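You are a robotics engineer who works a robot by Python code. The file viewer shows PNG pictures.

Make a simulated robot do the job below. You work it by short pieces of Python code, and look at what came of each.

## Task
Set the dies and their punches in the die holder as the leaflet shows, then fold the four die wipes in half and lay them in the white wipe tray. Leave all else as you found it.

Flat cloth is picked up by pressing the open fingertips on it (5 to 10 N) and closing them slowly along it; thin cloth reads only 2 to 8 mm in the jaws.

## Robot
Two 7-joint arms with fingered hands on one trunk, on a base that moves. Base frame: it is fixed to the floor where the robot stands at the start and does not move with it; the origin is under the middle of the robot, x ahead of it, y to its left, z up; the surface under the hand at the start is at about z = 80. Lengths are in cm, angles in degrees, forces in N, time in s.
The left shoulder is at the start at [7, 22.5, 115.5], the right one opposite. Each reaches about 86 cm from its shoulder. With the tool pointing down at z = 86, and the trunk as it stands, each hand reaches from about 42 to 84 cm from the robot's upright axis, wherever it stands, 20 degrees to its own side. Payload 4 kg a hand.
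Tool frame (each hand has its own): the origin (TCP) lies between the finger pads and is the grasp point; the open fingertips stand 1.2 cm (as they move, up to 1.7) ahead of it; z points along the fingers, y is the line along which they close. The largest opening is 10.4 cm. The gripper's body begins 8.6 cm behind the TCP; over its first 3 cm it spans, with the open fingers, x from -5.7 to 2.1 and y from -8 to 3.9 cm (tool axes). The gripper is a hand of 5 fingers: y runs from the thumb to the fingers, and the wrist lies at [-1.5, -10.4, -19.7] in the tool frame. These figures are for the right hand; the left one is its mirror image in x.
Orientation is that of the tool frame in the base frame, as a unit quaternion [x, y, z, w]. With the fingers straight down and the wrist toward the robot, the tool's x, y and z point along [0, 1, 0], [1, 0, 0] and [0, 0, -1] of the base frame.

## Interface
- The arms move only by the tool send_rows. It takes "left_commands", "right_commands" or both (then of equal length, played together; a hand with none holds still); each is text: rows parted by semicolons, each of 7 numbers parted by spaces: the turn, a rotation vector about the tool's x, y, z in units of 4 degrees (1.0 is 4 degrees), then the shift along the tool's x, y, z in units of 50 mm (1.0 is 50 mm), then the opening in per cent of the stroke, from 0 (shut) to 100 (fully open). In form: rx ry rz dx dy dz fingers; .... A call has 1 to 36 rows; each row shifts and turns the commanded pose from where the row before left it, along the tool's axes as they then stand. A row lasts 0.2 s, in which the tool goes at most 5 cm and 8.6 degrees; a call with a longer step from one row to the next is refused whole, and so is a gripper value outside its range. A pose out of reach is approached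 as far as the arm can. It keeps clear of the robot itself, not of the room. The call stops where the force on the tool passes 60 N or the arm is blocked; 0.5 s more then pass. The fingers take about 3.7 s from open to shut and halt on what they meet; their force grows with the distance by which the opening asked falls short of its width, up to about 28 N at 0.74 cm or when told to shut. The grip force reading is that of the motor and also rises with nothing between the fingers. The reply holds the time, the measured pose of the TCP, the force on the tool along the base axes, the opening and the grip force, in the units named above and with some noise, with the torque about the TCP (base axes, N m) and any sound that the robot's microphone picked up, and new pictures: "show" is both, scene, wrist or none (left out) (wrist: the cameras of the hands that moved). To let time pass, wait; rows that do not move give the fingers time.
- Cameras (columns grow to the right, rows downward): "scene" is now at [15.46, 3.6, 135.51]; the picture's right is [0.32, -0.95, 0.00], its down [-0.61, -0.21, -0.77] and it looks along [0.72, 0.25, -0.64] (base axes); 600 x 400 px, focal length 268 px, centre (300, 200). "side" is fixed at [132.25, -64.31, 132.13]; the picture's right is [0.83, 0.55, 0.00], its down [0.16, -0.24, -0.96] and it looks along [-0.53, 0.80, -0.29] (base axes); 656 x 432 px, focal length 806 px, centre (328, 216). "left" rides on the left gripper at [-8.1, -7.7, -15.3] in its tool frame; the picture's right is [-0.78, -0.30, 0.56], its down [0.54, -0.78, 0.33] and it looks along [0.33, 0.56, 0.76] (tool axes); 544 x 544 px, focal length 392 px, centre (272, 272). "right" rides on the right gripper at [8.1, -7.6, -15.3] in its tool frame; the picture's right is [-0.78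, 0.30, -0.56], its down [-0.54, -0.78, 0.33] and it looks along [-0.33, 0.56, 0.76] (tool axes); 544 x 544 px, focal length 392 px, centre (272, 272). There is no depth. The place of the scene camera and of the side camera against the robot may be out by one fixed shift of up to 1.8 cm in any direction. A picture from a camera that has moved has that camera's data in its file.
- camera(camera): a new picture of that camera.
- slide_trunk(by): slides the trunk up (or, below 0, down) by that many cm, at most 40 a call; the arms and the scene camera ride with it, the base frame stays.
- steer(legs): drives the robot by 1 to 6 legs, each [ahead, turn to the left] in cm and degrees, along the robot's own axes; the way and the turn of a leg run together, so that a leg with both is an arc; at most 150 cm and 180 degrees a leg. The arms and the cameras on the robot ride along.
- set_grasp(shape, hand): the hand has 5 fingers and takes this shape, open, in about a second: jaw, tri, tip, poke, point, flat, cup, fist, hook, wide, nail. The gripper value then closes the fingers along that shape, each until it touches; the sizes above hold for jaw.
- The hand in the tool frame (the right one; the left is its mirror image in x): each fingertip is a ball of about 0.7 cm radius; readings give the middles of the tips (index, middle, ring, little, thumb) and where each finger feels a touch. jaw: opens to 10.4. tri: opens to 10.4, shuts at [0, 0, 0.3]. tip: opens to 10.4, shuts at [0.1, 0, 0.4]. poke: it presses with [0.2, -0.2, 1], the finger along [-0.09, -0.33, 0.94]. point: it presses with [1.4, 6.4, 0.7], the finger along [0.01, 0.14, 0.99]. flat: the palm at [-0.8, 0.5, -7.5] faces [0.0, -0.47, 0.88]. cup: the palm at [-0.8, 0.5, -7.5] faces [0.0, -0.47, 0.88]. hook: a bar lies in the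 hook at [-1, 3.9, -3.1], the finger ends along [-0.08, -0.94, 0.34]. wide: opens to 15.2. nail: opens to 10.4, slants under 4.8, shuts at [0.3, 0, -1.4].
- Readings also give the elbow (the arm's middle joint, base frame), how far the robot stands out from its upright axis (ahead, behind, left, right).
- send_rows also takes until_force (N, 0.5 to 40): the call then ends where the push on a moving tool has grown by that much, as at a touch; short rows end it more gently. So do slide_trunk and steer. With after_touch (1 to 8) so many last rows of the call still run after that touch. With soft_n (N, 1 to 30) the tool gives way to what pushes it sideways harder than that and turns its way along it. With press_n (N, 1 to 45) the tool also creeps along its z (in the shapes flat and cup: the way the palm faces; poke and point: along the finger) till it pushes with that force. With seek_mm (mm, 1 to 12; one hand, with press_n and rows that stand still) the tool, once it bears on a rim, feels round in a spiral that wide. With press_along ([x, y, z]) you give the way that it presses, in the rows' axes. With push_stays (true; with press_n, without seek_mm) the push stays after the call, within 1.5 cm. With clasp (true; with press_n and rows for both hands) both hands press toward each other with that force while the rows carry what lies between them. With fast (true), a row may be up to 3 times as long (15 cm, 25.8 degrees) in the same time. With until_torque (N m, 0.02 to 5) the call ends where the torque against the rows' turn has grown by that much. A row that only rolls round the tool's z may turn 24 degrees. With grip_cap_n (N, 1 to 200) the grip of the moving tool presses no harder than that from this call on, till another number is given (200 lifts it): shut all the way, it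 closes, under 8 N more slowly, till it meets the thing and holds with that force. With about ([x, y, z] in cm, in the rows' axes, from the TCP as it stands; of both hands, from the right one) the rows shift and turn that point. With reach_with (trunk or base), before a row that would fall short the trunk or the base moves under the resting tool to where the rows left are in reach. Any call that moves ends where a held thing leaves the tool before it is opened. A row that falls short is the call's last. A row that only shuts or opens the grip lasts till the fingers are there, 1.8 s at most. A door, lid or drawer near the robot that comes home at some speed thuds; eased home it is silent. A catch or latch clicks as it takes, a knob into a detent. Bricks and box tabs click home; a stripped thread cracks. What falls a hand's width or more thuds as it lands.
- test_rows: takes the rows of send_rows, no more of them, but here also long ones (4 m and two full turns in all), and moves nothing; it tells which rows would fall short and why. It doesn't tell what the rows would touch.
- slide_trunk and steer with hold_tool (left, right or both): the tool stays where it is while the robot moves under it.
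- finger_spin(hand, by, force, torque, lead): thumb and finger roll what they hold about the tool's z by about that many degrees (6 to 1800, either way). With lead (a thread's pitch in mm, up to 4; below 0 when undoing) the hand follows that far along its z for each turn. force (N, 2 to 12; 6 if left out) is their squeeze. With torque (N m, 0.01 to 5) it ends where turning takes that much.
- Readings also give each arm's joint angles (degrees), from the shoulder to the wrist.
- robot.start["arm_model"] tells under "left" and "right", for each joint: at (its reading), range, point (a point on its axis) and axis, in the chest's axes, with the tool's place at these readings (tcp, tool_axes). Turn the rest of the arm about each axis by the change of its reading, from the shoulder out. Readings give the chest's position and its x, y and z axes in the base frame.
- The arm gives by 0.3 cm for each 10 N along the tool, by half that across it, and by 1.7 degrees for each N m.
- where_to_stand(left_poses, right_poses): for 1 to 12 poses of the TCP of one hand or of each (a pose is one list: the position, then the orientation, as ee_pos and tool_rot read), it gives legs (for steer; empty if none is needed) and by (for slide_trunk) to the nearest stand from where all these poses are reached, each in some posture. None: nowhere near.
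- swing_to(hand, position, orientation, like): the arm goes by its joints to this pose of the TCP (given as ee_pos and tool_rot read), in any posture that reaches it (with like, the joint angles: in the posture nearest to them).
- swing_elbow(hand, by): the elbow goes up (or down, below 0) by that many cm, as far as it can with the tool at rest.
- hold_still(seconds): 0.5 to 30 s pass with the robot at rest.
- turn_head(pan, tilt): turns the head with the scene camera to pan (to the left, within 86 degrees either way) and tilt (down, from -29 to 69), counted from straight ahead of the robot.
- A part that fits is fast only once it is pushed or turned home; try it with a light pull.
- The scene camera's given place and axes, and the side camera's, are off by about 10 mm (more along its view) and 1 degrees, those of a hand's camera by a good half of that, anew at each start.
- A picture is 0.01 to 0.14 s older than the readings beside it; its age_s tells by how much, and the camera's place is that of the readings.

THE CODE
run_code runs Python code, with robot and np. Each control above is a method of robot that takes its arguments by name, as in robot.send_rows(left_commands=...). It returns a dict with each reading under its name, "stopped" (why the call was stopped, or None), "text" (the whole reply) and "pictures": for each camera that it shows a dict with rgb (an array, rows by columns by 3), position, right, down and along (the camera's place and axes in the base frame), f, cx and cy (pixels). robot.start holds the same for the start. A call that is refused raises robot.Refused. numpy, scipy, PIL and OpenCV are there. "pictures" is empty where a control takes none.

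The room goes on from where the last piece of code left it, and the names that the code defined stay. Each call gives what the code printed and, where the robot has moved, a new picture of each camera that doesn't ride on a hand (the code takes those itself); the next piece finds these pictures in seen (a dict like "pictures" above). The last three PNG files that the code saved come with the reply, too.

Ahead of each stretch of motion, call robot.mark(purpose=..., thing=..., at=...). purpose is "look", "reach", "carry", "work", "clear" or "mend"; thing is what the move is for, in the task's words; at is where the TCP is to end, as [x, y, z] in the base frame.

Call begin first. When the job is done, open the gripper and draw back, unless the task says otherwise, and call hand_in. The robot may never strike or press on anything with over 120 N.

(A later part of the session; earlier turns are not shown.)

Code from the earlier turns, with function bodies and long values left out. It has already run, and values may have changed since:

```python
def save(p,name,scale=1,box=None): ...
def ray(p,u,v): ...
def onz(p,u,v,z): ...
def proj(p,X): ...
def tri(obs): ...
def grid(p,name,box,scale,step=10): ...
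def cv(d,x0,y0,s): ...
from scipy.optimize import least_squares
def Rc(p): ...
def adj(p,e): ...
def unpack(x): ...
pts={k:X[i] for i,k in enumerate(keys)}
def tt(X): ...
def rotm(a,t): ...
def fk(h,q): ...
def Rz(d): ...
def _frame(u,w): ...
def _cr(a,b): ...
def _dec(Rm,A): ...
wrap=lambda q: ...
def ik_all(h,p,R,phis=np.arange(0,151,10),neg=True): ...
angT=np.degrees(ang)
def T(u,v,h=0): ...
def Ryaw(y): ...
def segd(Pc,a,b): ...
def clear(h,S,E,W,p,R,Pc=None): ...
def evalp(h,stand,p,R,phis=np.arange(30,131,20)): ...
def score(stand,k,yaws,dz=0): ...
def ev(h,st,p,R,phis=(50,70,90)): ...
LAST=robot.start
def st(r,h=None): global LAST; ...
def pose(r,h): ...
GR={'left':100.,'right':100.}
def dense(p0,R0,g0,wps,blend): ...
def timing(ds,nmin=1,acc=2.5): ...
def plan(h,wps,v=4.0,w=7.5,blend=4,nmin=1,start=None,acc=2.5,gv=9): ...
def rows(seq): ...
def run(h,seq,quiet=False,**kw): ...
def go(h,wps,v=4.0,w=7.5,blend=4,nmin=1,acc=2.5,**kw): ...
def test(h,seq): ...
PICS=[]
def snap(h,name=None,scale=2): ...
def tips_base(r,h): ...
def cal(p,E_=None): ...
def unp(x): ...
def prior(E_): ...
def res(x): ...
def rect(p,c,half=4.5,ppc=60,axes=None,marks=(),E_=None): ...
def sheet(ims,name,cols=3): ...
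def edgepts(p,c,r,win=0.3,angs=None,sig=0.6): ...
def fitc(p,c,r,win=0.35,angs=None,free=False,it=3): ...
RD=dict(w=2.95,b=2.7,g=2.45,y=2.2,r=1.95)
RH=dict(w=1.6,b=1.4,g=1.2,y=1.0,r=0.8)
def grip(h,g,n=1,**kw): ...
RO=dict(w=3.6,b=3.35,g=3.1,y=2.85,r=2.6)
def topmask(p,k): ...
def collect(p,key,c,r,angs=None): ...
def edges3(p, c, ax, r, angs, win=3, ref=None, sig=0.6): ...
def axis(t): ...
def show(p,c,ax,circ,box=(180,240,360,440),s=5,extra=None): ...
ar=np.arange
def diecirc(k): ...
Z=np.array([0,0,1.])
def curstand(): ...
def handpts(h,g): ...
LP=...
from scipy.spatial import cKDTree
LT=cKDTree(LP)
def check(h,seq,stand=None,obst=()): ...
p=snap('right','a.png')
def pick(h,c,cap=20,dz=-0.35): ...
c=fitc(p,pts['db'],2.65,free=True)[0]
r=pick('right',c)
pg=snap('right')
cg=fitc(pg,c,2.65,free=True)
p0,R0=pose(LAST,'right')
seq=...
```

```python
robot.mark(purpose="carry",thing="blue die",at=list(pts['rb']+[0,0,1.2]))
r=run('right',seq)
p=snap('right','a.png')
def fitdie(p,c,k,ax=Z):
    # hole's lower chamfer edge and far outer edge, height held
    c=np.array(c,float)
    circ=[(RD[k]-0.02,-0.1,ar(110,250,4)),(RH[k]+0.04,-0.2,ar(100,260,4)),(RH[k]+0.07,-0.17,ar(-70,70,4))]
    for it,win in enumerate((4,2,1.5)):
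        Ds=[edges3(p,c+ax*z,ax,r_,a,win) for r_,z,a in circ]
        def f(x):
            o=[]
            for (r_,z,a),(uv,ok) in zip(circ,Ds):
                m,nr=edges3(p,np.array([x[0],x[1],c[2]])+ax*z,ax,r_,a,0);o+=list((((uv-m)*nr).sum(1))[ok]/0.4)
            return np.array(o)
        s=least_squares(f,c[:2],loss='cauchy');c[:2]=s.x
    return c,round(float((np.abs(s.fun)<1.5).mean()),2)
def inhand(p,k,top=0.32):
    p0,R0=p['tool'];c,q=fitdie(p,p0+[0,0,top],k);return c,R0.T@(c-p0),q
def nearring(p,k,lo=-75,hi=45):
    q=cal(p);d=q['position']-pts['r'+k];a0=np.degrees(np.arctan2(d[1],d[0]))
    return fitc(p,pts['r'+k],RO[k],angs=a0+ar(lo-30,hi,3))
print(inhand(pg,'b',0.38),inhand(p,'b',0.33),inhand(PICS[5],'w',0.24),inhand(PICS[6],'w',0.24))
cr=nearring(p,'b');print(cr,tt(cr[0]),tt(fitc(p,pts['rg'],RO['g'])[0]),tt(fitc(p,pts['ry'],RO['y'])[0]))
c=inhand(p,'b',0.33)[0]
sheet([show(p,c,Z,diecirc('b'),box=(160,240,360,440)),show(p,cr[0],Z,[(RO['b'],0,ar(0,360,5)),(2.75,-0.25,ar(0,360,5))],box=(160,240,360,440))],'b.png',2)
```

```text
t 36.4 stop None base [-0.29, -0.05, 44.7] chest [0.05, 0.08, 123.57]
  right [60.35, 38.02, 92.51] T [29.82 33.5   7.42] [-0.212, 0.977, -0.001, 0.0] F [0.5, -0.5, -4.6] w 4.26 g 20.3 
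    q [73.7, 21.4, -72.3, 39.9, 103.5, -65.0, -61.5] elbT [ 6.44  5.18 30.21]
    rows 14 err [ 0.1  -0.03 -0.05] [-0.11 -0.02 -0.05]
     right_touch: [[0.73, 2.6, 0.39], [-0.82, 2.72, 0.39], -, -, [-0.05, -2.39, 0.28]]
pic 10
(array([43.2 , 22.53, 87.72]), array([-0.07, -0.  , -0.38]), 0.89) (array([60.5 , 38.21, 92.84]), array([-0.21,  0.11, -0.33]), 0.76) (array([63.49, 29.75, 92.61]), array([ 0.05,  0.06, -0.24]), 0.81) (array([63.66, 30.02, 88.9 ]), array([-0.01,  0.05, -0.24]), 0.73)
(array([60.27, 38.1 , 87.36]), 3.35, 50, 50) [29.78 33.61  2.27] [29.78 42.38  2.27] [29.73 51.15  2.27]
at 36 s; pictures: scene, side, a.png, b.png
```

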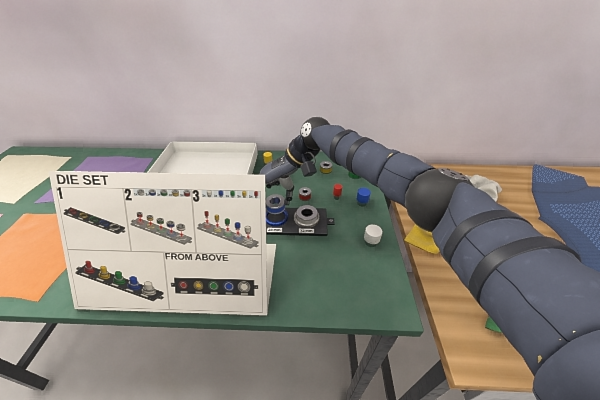

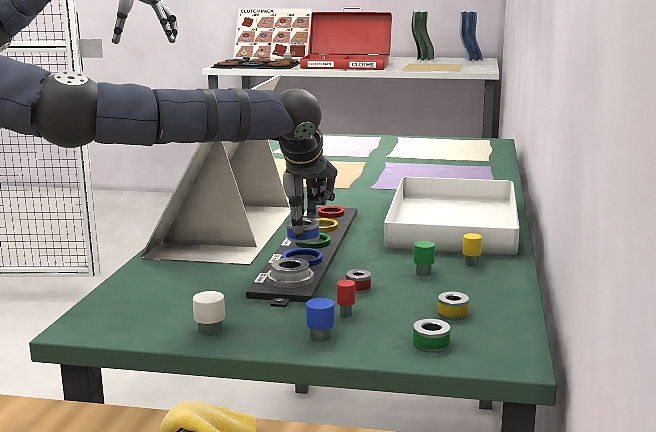

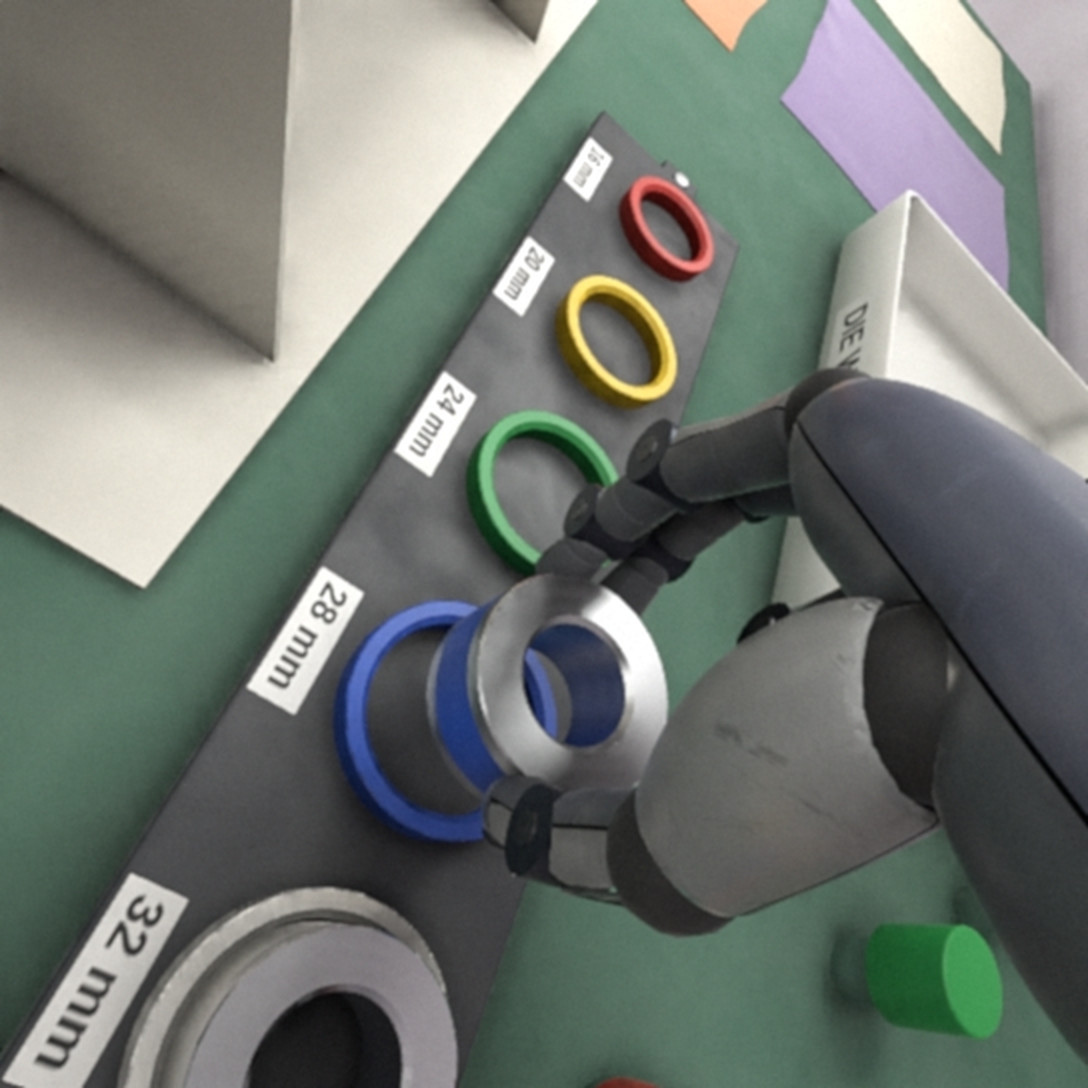

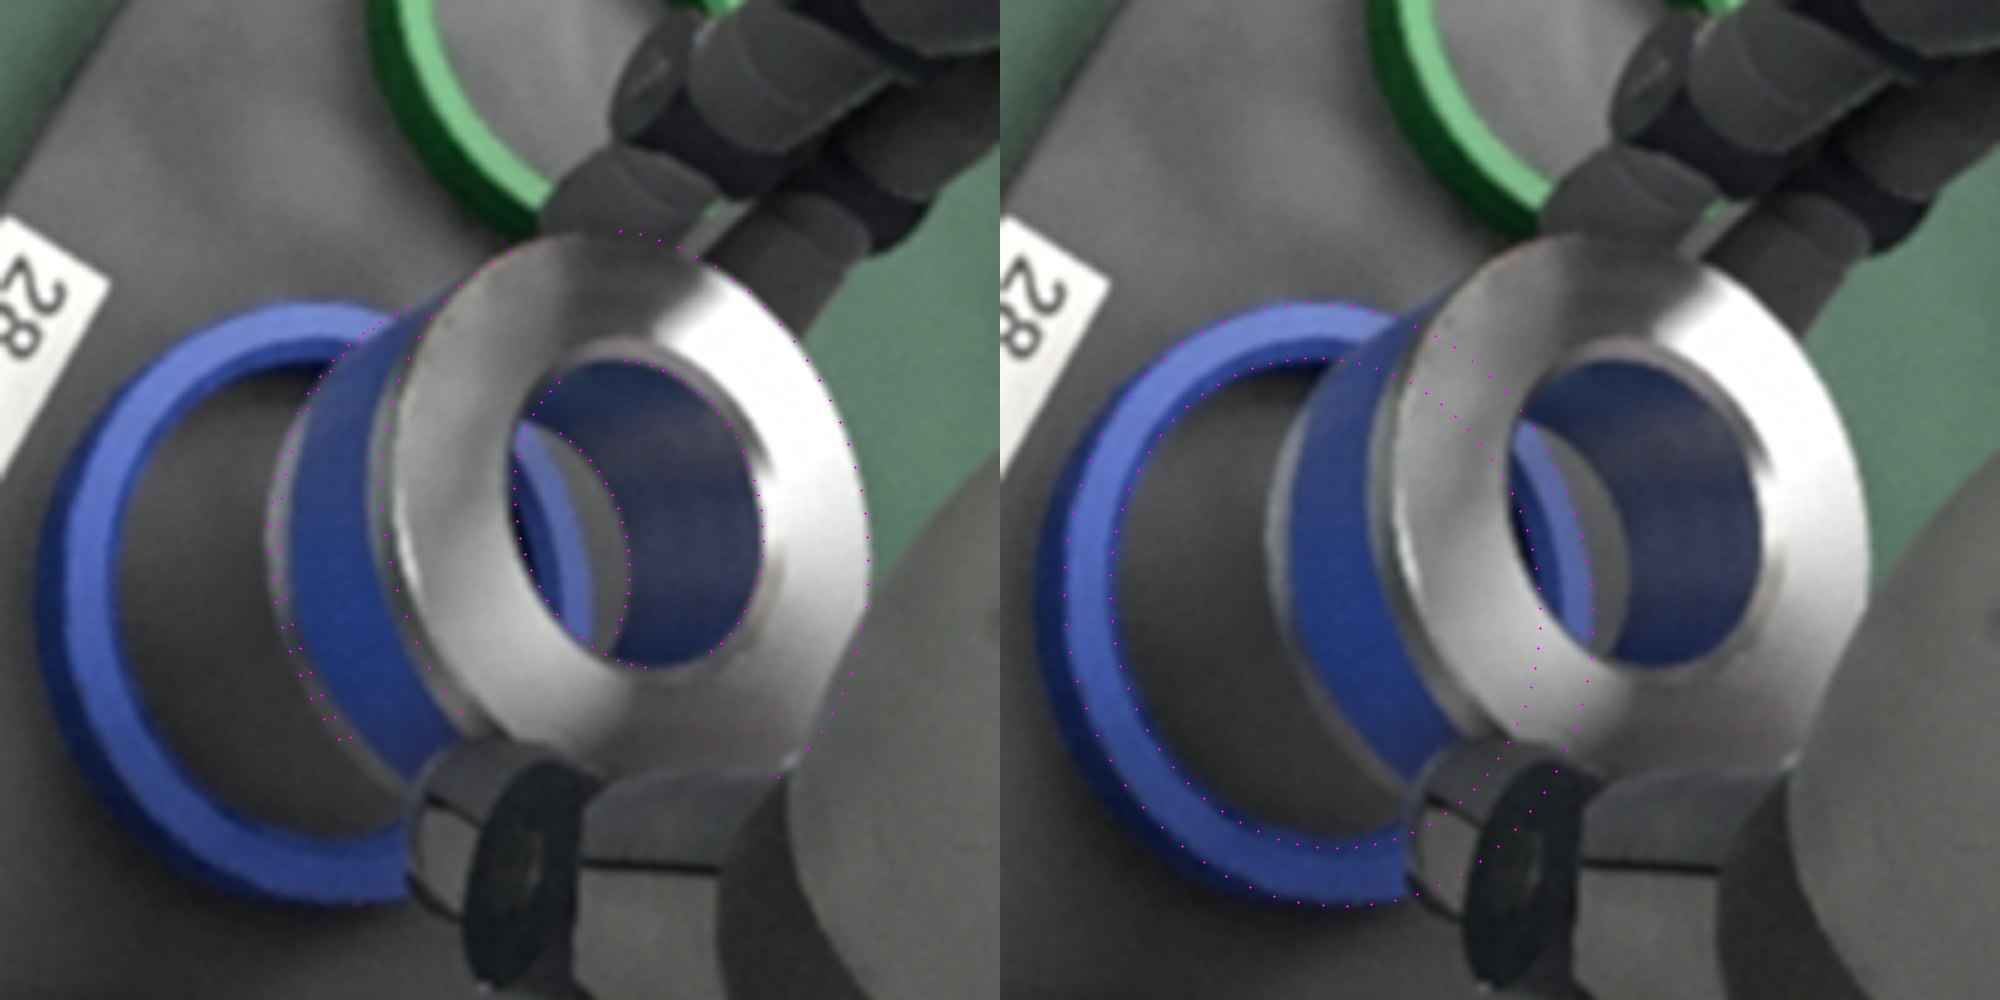

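```python
def seat(h,d,zend,f=7,v=0.55):
    p0,R0=pose(LAST,h);a=p0+np.array([d[0],d[1],-1.3]);b=a.copy();b[2]=zend
    return go(h,[(a,),(b,)],v=v,blend=0.3,until_force=f,acc=1.5)
r=seat('right',cr[0]-c,88.92-0.33-0.2)
p=snap('right','a.png');print(inhand(p,'b',0.36))
```

```text
t 38.8 stop None base [-0.29, -0.05, 44.7] chest [0.02, 0.06, 123.57]
  right [60.11, 37.93, 88.55] T [29.57 33.51  3.46] [-0.212, 0.977, 0.001, 0.0] F [0.4, 2.3, -1.6] w 4.24 g 19.8 
    q [70.2, 19.3, -71.1, 35.7, 103.1, -62.8, -65.8] elbT [ 5.78  6.21 28.31]
    rows 10 err [-0.01  0.02  0.16] [0.22 0.05 0.  ]
     right_touch: [[0.66, 2.6, 0.44], [-0.82, 2.79, 0.4], -, -, [0.01, -2.44, 0.35]]
pic 11
(array([60.25, 38.12, 88.91]), array([-0.2 ,  0.11, -0.36]), 0.69)
at 39 s; pictures: scene, side, a.png
```

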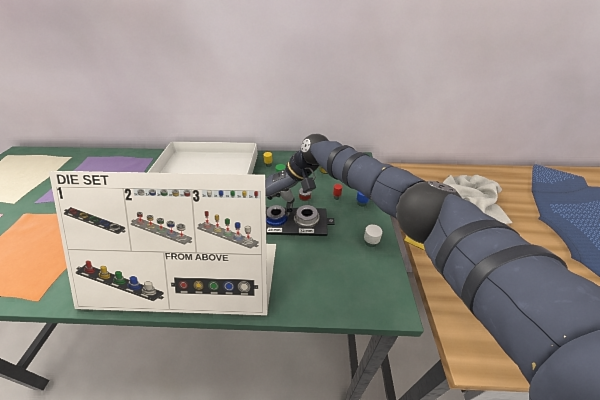

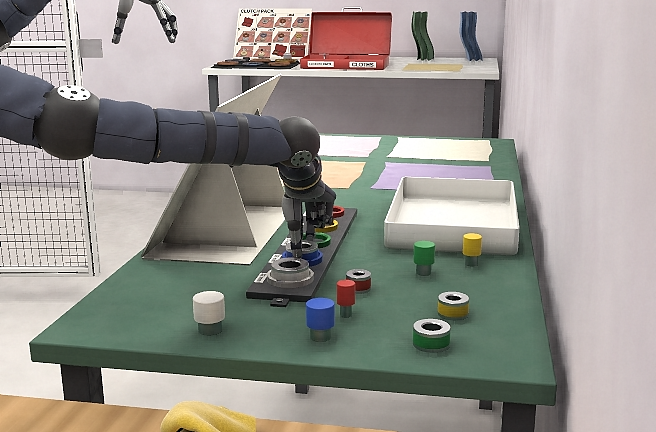

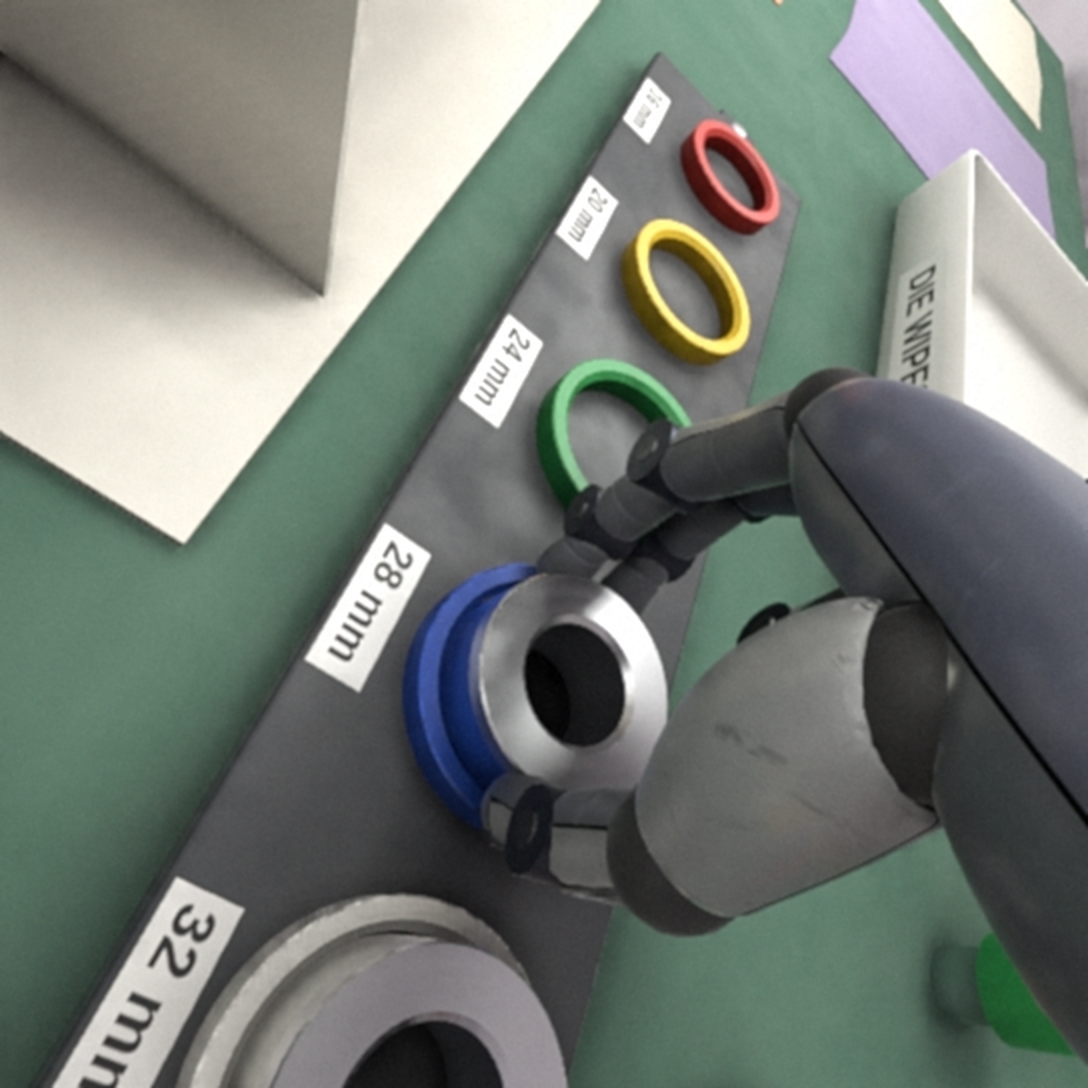

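```python
robot.mark(purpose="clear",thing="blue die",at=[60.1,37.9,93])
r=grip('right',63);snap('right');pts['db']=pts['rb']+[0,0,1.55]
robot.mark(purpose="look",thing="room between base and table",at=list(pose(LAST,'right')[0]))
r=robot.turn_head(pan=-20,tilt=66);st(r,'right');Sd=r['pictures']['scene'];Sd['cam']='scene';save(Sd,'a.png',2.5)
print(Sd['position'])
```

```text
t 40.3 stop None base [-0.29, -0.05, 44.7] chest [0.01, 0.03, 123.57]
  right [60.09, 37.84, 88.41] T [29.51 33.44  3.32] [-0.212, 0.977, -0.001, 0.001] F [0.7, 1.3, -0.4] w 6.74 g 0.1 
    q [70.1, 19.3, -71.1, 35.7, 103.0, -62.8, -65.8] elbT [ 5.78  6.21 28.31]
    [[0.99, 4.06, 0.37], [-0.82, 4.0, 0.43], [-2.46, -0.6, -5.68], [-3.67, -0.84, -6.26], [0.04, -4.1, 0.28]]
pic 12
t 41.5 stop None base [-0.29, -0.05, 44.7] chest [0.01, 0.04, 123.57]
  right [60.09, 37.85, 88.42] T [29.52 33.45  3.33] [-0.212, 0.977, -0.001, 0.001] F [0.7, 1.4, -0.4] w 6.74 g 0.0 
    q [70.1, 19.3, -71.1, 35.7, 103.0, -62.8, -65.8] elbT [ 5.78  6.21 28.31]
[ 10.2    6.61 139.35]
at 42 s; pictures: scene, side, a.png
```

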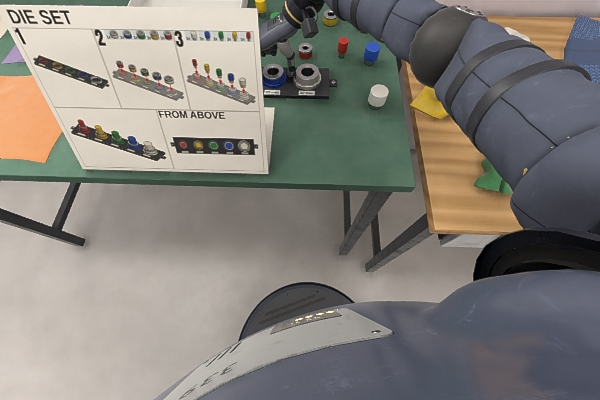

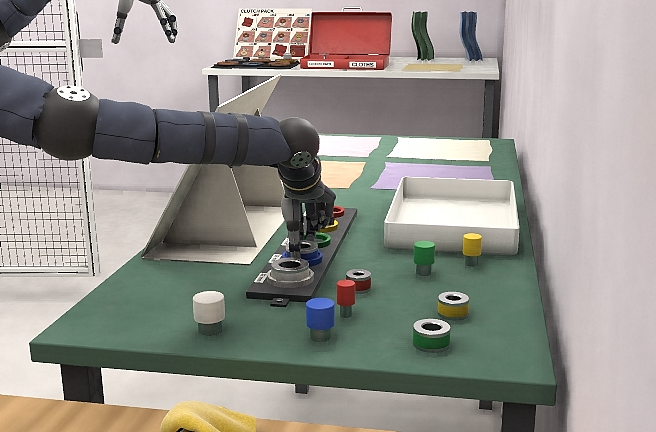

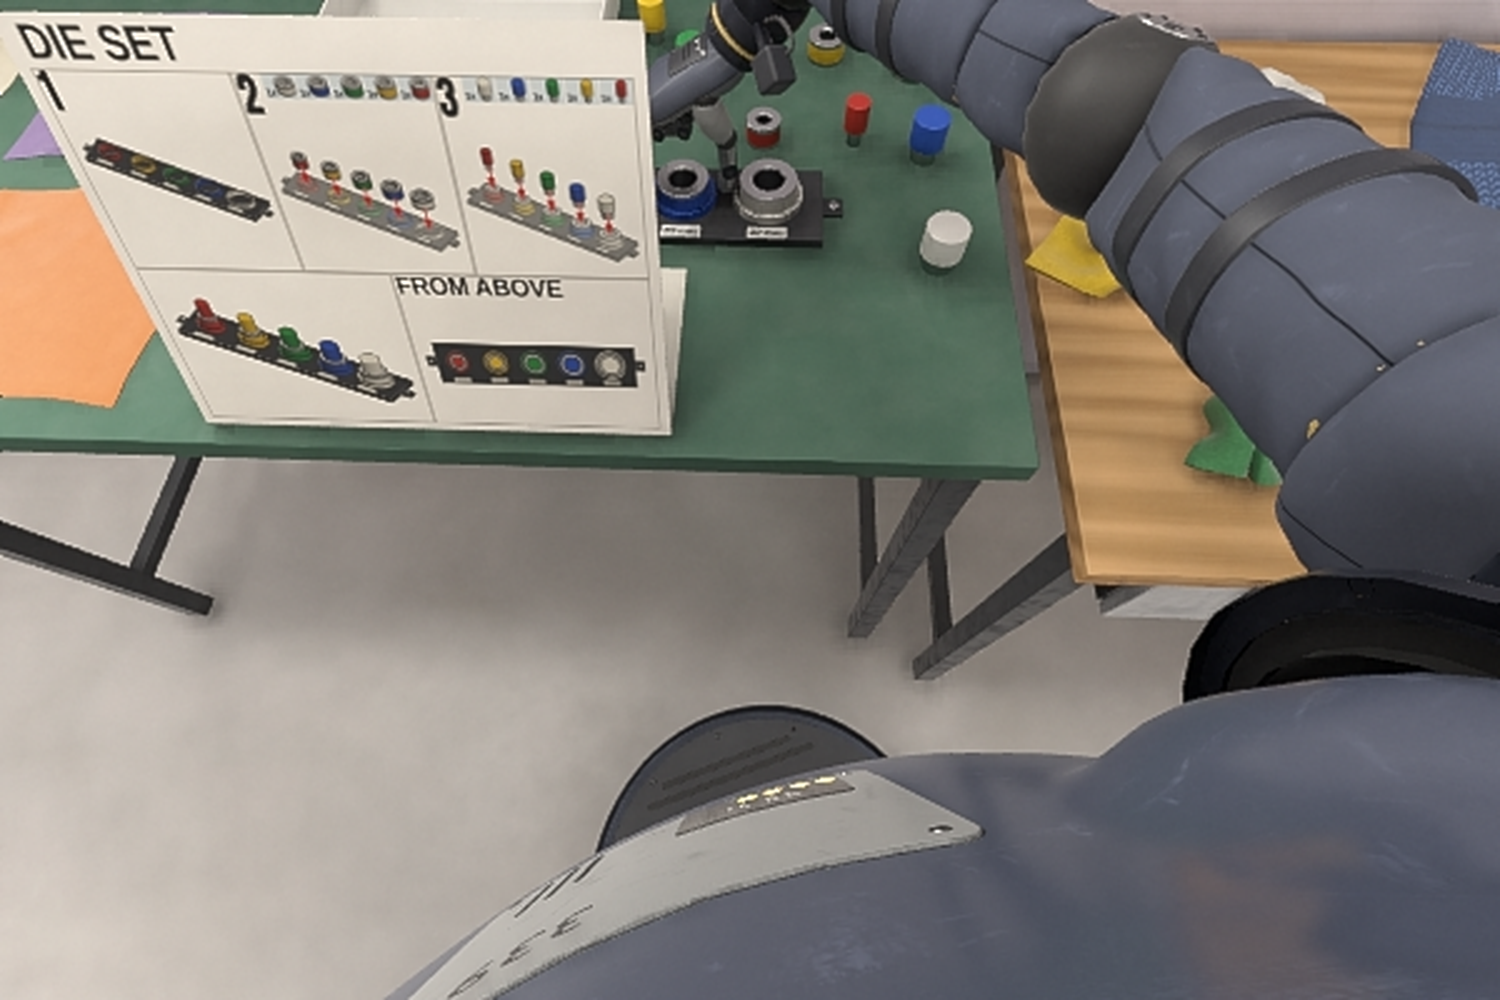

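```python
def arc(st_,L,dth):
    u,v,hd,z=st_;ch=L if abs(dth)<1e-6 else 2*L/np.radians(dth)*np.sin(np.radians(dth)/2);a=np.radians(hd+dth/2)
    return (u+ch*np.cos(a),v+ch*np.sin(a),hd+dth,z)
A=curstand();print(A)
for L_,dth in ((16,18),(18,10),(14,22)):
    B=arc(A,L_,dth);print('stand',np.round(B,1))
    for k,y,dz in (('dg',45,0),('dy',45,0),('dr',80,0),('pw',100,-1),('pw',100,6),('pb',80,-1),('pr',85,-1),('pg',70,-1),('py',45,-1),('rw',100,8),('rg',102,6),('ry',102,6),('rr',102,1),('rr',102,8)):
        print('  ',k,y,dz,ev('right',B,pts[k]+[0,0,dz],Ryaw(y)))
print(ev('right',A,T(38,20,10),Ryaw(70)),ev('right',arc(A,16,18),T(38,20,10),Ryaw(70)))
```

```text
(np.float64(-40.46461360265588), np.float64(21.547607006396934), np.float64(22.092476440666335), 123.57)
stand [-26.8  29.8  40.1 123.6]
   dg 45 0 {50: (49, 21.7), 70: (56, 22.8), 90: (56, 23.4)}
   dy 45 0 {50: (53, 19.3), 70: (56, 20.7), 90: (56, 21.3)}
   dr 80 0 {50: (38, 17.3), 70: (52, 17.3), 90: (58, 17.3)}
   pw 100 -1 {50: (12, 24.3), 70: (17, 24.3), 90: (20, 24.3)}
   pw 100 6 {50: (8, 22.8), 70: (15, 22.8), 90: (21, 22.8)}
   pb 80 -1 {50: (26, 23.9), 70: (36, 24.6), 90: (17, 24.7)}
   pr 85 -1 {50: (29, 22.7), 70: (42, 23.9), 90: (45, 24.3)}
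   pg 70 -1 {50: (47, 15.9), 70: (58, 17.6), 90: (58, 18.5)}
   py 45 -1 {50: (42, 10.3), 70: (42, 11.8), 90: (42, 12.7)}
   rw 100 8 {50: (23, 14.0), 70: (36, 14.0), 90: (29, 14.0)}
   rg 102 6 {50: (34, 3.4), 70: (45, 3.4), 90: (45, 3.4)}
   ry 102 6 {50: (38, 3.4), 70: (52, 3.4), 90: (54, 3.4)}
   rr 102 1 {50: (47, 4.4), 70: (56, 5.2), 90: (57, 5.8)}
   rr 102 8 {50: (40, 2.8), 70: (53, 2.8), 90: (57, 2.8)}
stand [-24.5  29.7  32.1 123.6]
   dg 45 0 {50: (49, 23.6), 70: (60, 24.6), 90: (60, 25.1)}
   dy 45 0 {50: (53, 21.2), 70: (58, 22.5), 90: (58, 23.1)}
   dr 80 0 {50: (40, 17.3), 70: (54, 17.3), 90: (57, 17.3)}
   pw 100 -1 {50: (14, 24.3), 70: (24, 24.3), 90: (14, 24.3)}
   pw 100 6 {50: (10, 22.8), 70: (21, 22.8), 90: (28, 22.8)}
   pb 80 -1 {50: (28, 25.5), 70: (42, 25.9), 90: (39, 25.9)}
   pr 85 -1 {50: (30, 24.4), 70: (44, 25.1), 90: (52, 25.1)}
   pg 70 -1 {50: (48, 17.5), 70: (59, 19.1), 90: (60, 19.8)}
   py 45 -1 {50: (40, 11.6), 70: (40, 13.0), 90: (40, 13.9)}
   rw 100 8 {50: (24, 14.0), 70: (35, 14.0), 90: (35, 14.0)}
   rg 102 6 {50: (35, 3.4), 70: (46, 3.4), 90: (46, 3.4)}
   ry 102 6 {50: (39, 3.4), 70: (53, 3.4), 90: (56, 3.4)}
   rr 102 1 {50: (39, 4.4), 70: (45, 5.2), 90: (46, 5.8)}
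   rr 102 8 {50: (41, 2.8), 70: (46, 2.8), 90: (48, 2.8)}
stand [-28.8  29.1  44.1 123.6]
   dg 45 0 {50: (49, 21.3), 70: (50, 22.4), 90: (50, 23.0)}
   dy 45 0 {50: (50, 18.6), 70: (50, 20.0), 90: (50, 20.7)}
   dr 80 0 {50: (38, 17.3), 70: (51, 17.3), 90: (57, 17.3)}
   pw 100 -1 {50: (11, 24.3), 70: (15, 24.3), 90: (18, 24.3)}
   pw 100 6 {50: (8, 22.8), 70: (13, 22.8), 90: (18, 22.8)}
   pb 80 -1 {50: (26, 24.0), 70: (32, 24.9), 90: (13, 25.2)}
   pr 85 -1 {50: (28, 22.5), 70: (41, 23.9), 90: (35, 24.4)}
   pg 70 -1 {50: (47, 15.1), 70: (57, 16.8), 90: (56, 17.7)}
   py 45 -1 {50: (36, 8.9), 70: (36, 10.3), 90: (36, 11.2)}
   rw 100 8 {50: (22, 14.0), 70: (38, 14.0), 90: (15, 14.0)}
   rg 102 6 {50: (33, 3.4), 70: (46, 3.4), 90: (46, 3.4)}
   ry 102 6 {50: (37, 3.4), 70: (52, 3.4), 90: (56, 3.4)}
   rr 102 1 {50: (47, 3.6), 70: (58, 4.3), 90: (59, 5.4)}
   rr 102 8 {50: (40, 2.8), 70: (52, 2.8), 90: (58, 2.8)}
{50: (32, 16.4), 70: (32, 16.4), 90: (32, 16.4)} {50: (33, 16.4), 70: (44, 16.4), 90: (19, 16.4)}
at 42 s; pictures: none, as the robot has not moved
```

```python
robot.mark(purpose="reach",thing="green die",at=list(pts['dg']+[0,0,-0.35]))
p0,R0=pose(LAST,'right')
seq=plan('right',[(p0+[0,0,5],),(T(39,18,10),Ryaw(62),68)],v=3.5,blend=3,acc=3)
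check('right',seq,obst=['pr','pb','dr','dw']);test('right',seq)
r=run('right',seq);snap('right')
r=robot.steer(legs=[[17,14]],hold_tool='right');st(r);print(r['text'].split('time_s')[0],curstand())
p=snap('right','a.png')
```

```text
hand-leaflet (7.0, 3, 14) arm-leaflet (6.0, 3) joint margin (34, 0) parts (0.8, 0, 'dw') rows 10
every row is in reach
right fingertips at the last pose, as now bent (base frame): [[74.2, 31.3, 94.8], [76.0, 31.1, 94.8], [77.1, 26.3, 100.8], [78.3, 26.1, 101.4], [74.3, 23.1, 94.9]]
t 43.9 stop None base [-0.29, -0.05, 44.7] chest [0.02, 0.03, 123.56]
  right [74.76, 27.23, 95.14] T [39.   18.01 10.05] [0.051, 0.999, 0.0, -0.003] F [-0.5, 0.8, -2.0] w 7.18 g 0.0 
    q [75.6, 35.3, -72.1, 38.3, 101.3, -58.8, -45.9] elbT [ 6.32 -2.67 32.11]
    rows 10 err [-0.01  0.01  0.05] [ 0.02  0.34 -0.38]
pic 13
t 48.5 stop None base [10.81, 13.53, 58.5] chest [10.71, 13.43, 123.79]
  left [-2.38, 74.94, 118.02] T [-13.97  91.64  32.93] [0.274, 0.962, 0.0, -0.001] F [0.7, 0.3, 0.3] w 10.35 g 0.1 
    q [31.5, 78.0, 3.6, 113.4, 78.2, -92.9, 22.0] elbT [-47.58  81.4   34.01]
  right [74.93, 26.93, 95.17] T [39.04 17.67 10.08] [0.052, 0.999, 0.0, 0.002] F [-0.2, 2.3, -1.7] w 7.18 g 0.1 
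    q [55.9, 94.0, -73.8, 101.6, 105.7, -37.6, -27.9] elbT [ 12.74 -11.18  39.41]
 (np.float64(-25.449948385648963), np.float64(29.814524716233098), np.float64(35.75560350756031), 123.79)
pic 14
at 49 s; pictures: scene, side, a.png
```

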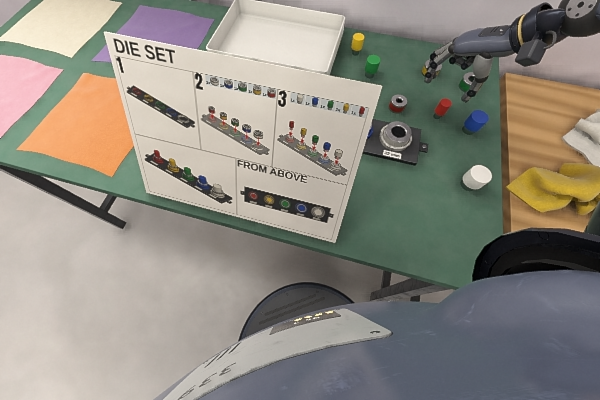

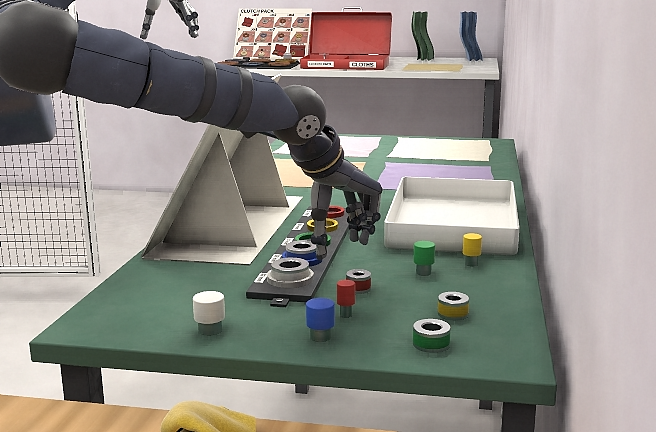

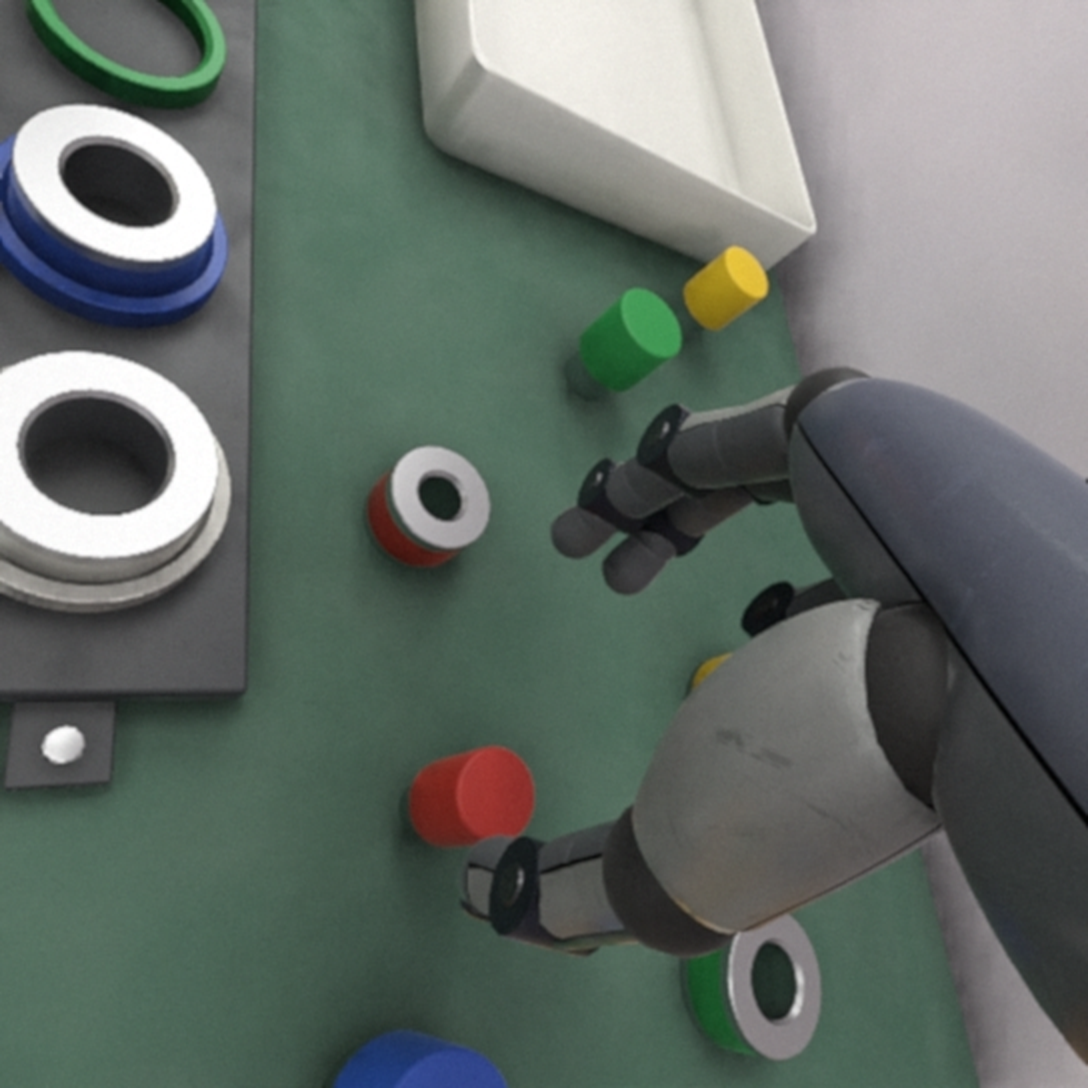

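```python
RP=dict(w=2.1,b=1.9,g=1.7,y=1.5,r=1.3)
for i in (13,14):
    for k in ('dg','dr','db','dw','pg','py','pr'):
        rr_=RD[k[1]]-0.05 if k[0]=='d' else RP[k[1]]
        o=fitc(PICS[i],pts[k],rr_,free=True,win=0.45);print(i,k,o,o[0]-pts[k])
sheet([rect(PICS[14],pts[k],half=3.5,marks=(RD[k[1]] if k[0]=='d' else RP[k[1]],)) for k in ('dg','dr','db','pg','py','pr')],'b.png')
```

```text
13 dg (array([90.94, 23.44, 87.72]), 2.441, 75, 90) [0.18 0.27 0.  ]
13 dr (array([72.98, 34.71, 87.72]), 1.887, 81, 90) [0.07 0.26 0.  ]
13 db (array([60.21, 37.99, 88.91]), 2.618, 86, 90) [-0.04 -0.06  0.  ]
13 dw (array([63.58, 29.95, 88.93]), 2.863, 64, 66) [-0.02 -0.02  0.  ]
13 pg (array([78.39, 46.09, 90.1 ]), 1.688, 70, 90) [0.13 0.29 0.  ]
13 py (array([83.25, 53.84, 90.1 ]), 1.52, 63, 88) [0.09 0.27 0.  ]
13 pr (array([76.55, 25.34, 90.11]), 1.276, 61, 75) [0.01 0.28 0.  ]
14 dg (array([90.93, 23.49, 87.72]), 2.444, 74, 83) [0.17 0.32 0.  ]
14 dr (array([72.95, 34.75, 87.72]), 1.888, 90, 90) [0.05 0.31 0.  ]
14 db (array([60.18, 38.03, 88.91]), 2.622, 90, 90) [-0.07 -0.02  0.  ]
14 dw (array([63.56, 29.99, 88.93]), 2.864, 62, 65) [-0.04  0.02  0.  ]
14 pg (array([78.37, 46.14, 90.1 ]), 1.689, 75, 90) [0.1  0.34 0.  ]
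14 py (array([83.25, 53.89, 90.1 ]), 1.517, 53, 89) [0.08 0.32 0.  ]
14 pr (array([76.54, 25.38, 90.11]), 1.272, 70, 89) [-0.    0.31  0.  ]
at 49 s; pictures: b.png
```

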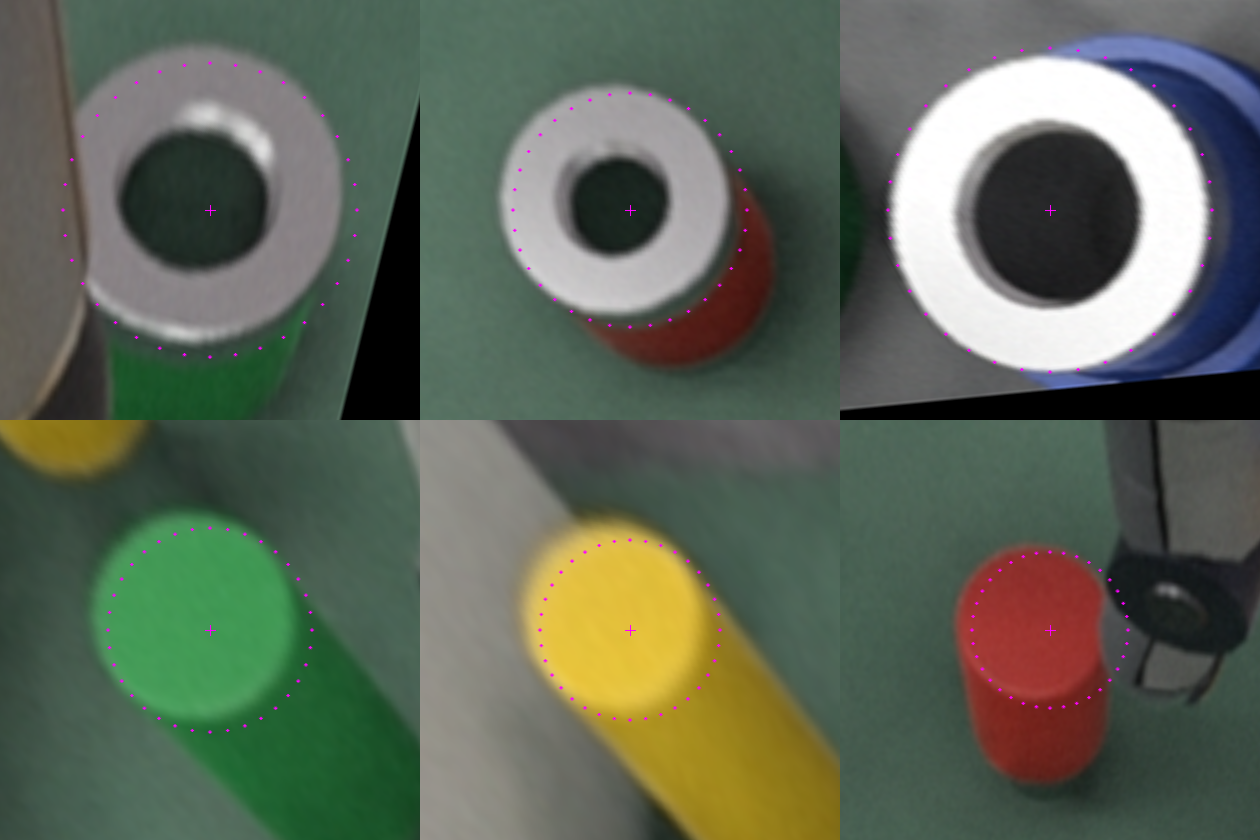

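```python
for k in ('dg','dr','pg','py','pr'):
    rr_=RD[k[1]]-0.05 if k[0]=='d' else RP[k[1]]
    pts[k]=fitc(PICS[14],pts[k],rr_,free=True,win=0.45)[0]
for k in ('dy','pb','pw'): pts[k]=pts[k]+[0.07,0.27,0]
ALLP=['dw','db','dg','dy','dr','pw','pb','pg','py','pr']
seq=plan('right',[(pts['dg']+[0,0,5.5],Ryaw(52),64),(pts['dg']+[0,0,-0.35],)],v=3.2,blend=2.5,acc=3.5)
check('right',seq,obst=[k for k in ALLP if k!='dg']);test('right',seq)
r=run('right',seq)
p=snap('right','a.png');c,q=fitdie(p,pts['dg'],'g');print(c,q,c-pts['dg'],fitc(p,pts['dy'],2.15,free=True),pts['dy'])
```

```text
hand-leaflet (18.3, 0, 14) arm-leaflet (17.3, 0) joint margin (42, 0) parts (3.2, 11, 'dy') rows 11
every row is in reach
right fingertips at the last pose, as now bent (base frame): [[91.2, 27.8, 86.9], [92.9, 27.3, 86.9], [93.1, 22.1, 92.9], [94.3, 21.7, 93.5], [89.8, 19.3, 87.0]]
t 51.4 stop None base [10.81, 13.53, 58.5] chest [10.72, 13.44, 123.79]
  right [90.9, 23.47, 87.3] T [52.47  8.36  2.21] [0.133, 0.991, 0.0, -0.002] F [-0.4, 0.8, -1.8] w 6.85 g 0.1 
    q [49.8, 75.3, -69.2, 54.1, 126.5, -44.9, -58.8] elbT [18.45 -5.   32.71]
    rows 11 err [-0.03 -0.02 -0.07] [0.03 0.23 0.18]
pic 15
[90.86 23.52 87.72] 0.81 [-0.07  0.03  0.  ] (array([89.14, 33.8 , 87.72]), 2.137, 70, 90) [89.13 33.78 87.72]
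at 51 s; pictures: scene, side, a.png
```

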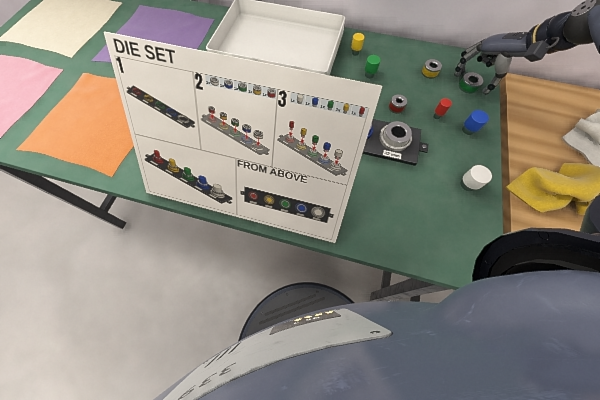

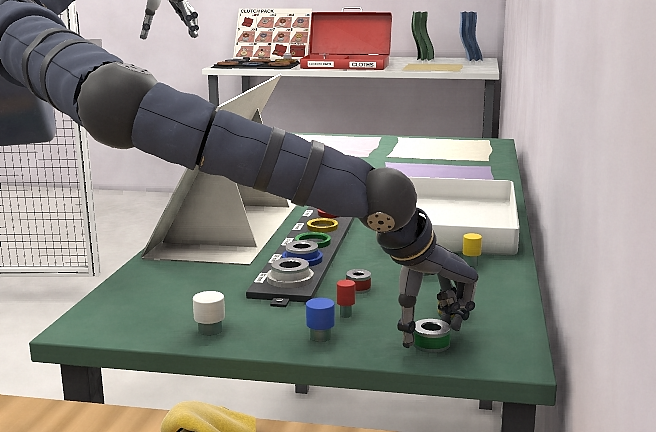

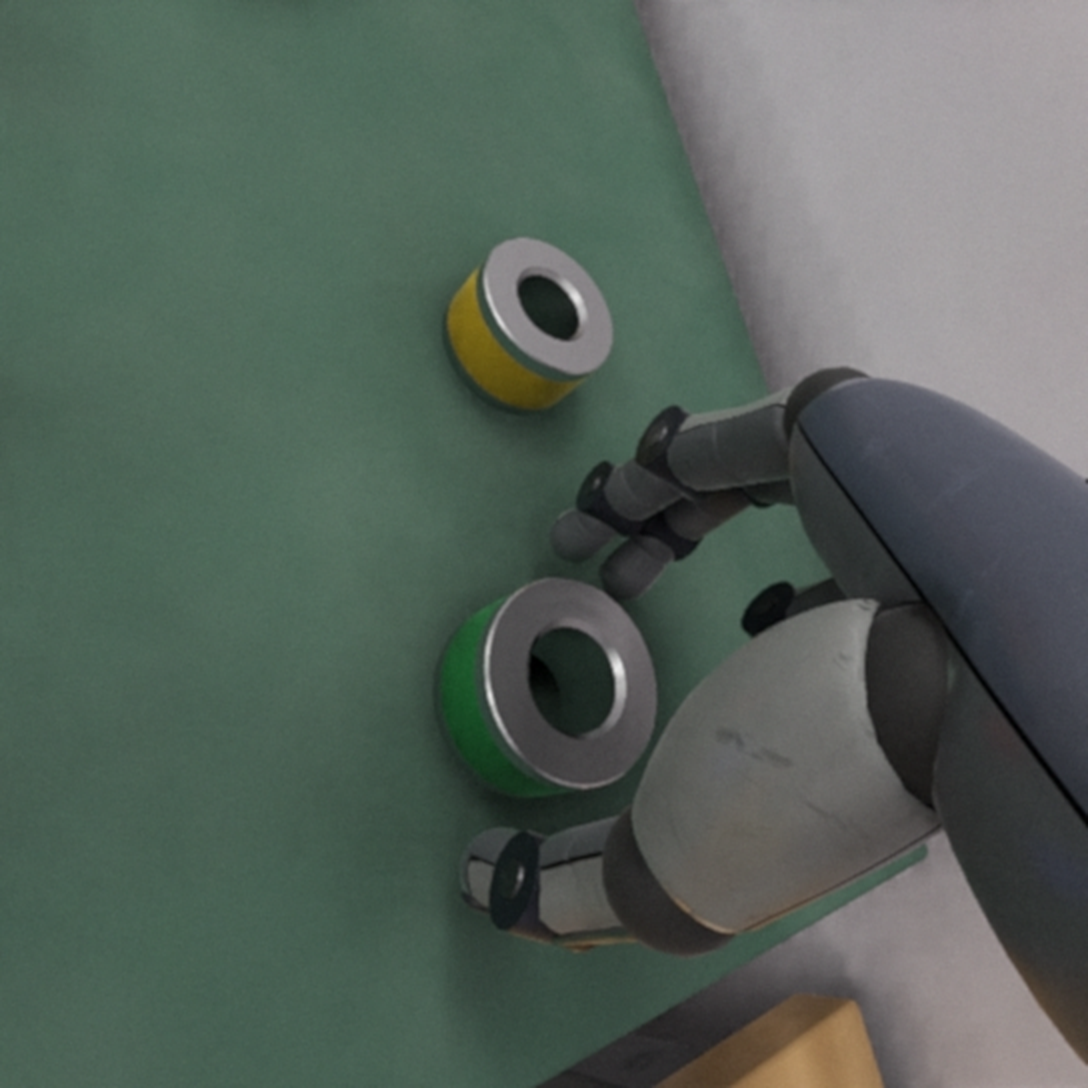

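```python
def carry_die(k,yaw,via):
    p0,R0=pose(LAST,'right')
    robot.mark(purpose="carry",thing=dict(w='white',b='blue',g='green',y='yellow',r='red')[k]+" die",at=list(pts['r'+k]+[0,0,1.2]))
    seq=plan('right',[(p0+[0,0,6.5],)]+via+[(pts['r'+k]+[0,0,5.0],Ryaw(yaw))],v=3.6,blend=4,acc=3)
    check('right',seq,obst=[a for a in ALLP if a!='d'+k]);test('right',seq)
    return seq
def aim_die(k,top):
    p=snap('right');c,o,q=inhand(p,k,top);cr=nearring(p,k)
    print('die',c,o,q,'ring',cr,tt(cr[0]),'shift',cr[0]-c)
    sheet([show(p,c,Z,diecirc(k),box=(160,240,360,440),s=4),show(p,cr[0],Z,[(RO[k],0,ar(0,360,5)),(RO[k]-0.6,-0.25,ar(0,360,5))],box=(160,240,360,440),s=4)],'b.png',2)
    return cr[0]-c
r=pick('right',c);top=87.72-r['right_ee_pos'][2]-0.04;print(top)
seq=carry_die('g',100,[(T(35.5,36,9),Ryaw(95))])
r=run('right',seq);d=aim_die('g',top)
```

```text
t 53.5 stop None base [10.81, 13.53, 58.5] chest [10.74, 13.46, 123.79]
  right [90.89, 23.5, 87.27] T [52.47  8.39  2.18] [0.133, 0.991, 0.0, -0.002] F [-0.4, 1.4, -1.6] w 4.01 g 19.9 
    q [49.8, 75.2, -69.2, 54.1, 126.5, -44.8, -58.8] elbT [18.45 -5.   32.61]
    rows 1 err [-0.01  0.03 -0.03] [0. 0. 0.]
     right_touch: [[0.83, 2.42, 0.42], [-0.77, 2.4, 0.35], -, -, [-0.04, -2.2, 0.31]]
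0.41000000000000286
hand-leaflet (4.4, 16, 15) arm-leaflet (3.6, 16) joint margin (45, 15) parts (3.0, 14, 'db') rows 16
every row is in reach
right fingertips at the last pose, as now bent (base frame): [[54.8, 48.2, 91.9], [56.2, 49.2, 92.0], [59.4, 47.0, 98.3], [60.4, 47.5, 98.9], [58.4, 44.0, 92.0]]
t 57.1 stop None base [10.81, 13.53, 58.5] chest [10.75, 13.47, 123.74]
  right [57.03, 46.27, 92.32] T [29.92 42.4   7.23] [-0.278, 0.961, -0.002, 0.002] F [1.8, 0.8, -4.7] w 3.86 g 20.1 
    q [65.0, 59.4, -77.4, 99.1, 95.0, -50.4, -32.8] elbT [23.16  3.22 31.21]
    rows 16 err [ 0.14  0.14 -0.04] [-0.16 -0.28 -0.27]
     right_touch: [[0.72, 2.35, 0.41], [-0.89, 2.36, 0.27], -, -, [0.09, -2.13, 0.34]]
pic 16
die [57.05 46.35 92.73] [-0.06  0.05 -0.41] 0.83 ring (array([56.9 , 46.23, 87.36]), 3.1, 49, 50) [29.78 42.41  2.27] shift [-0.15 -0.12 -5.37]
at 57 s; pictures: scene, side, b.png
```

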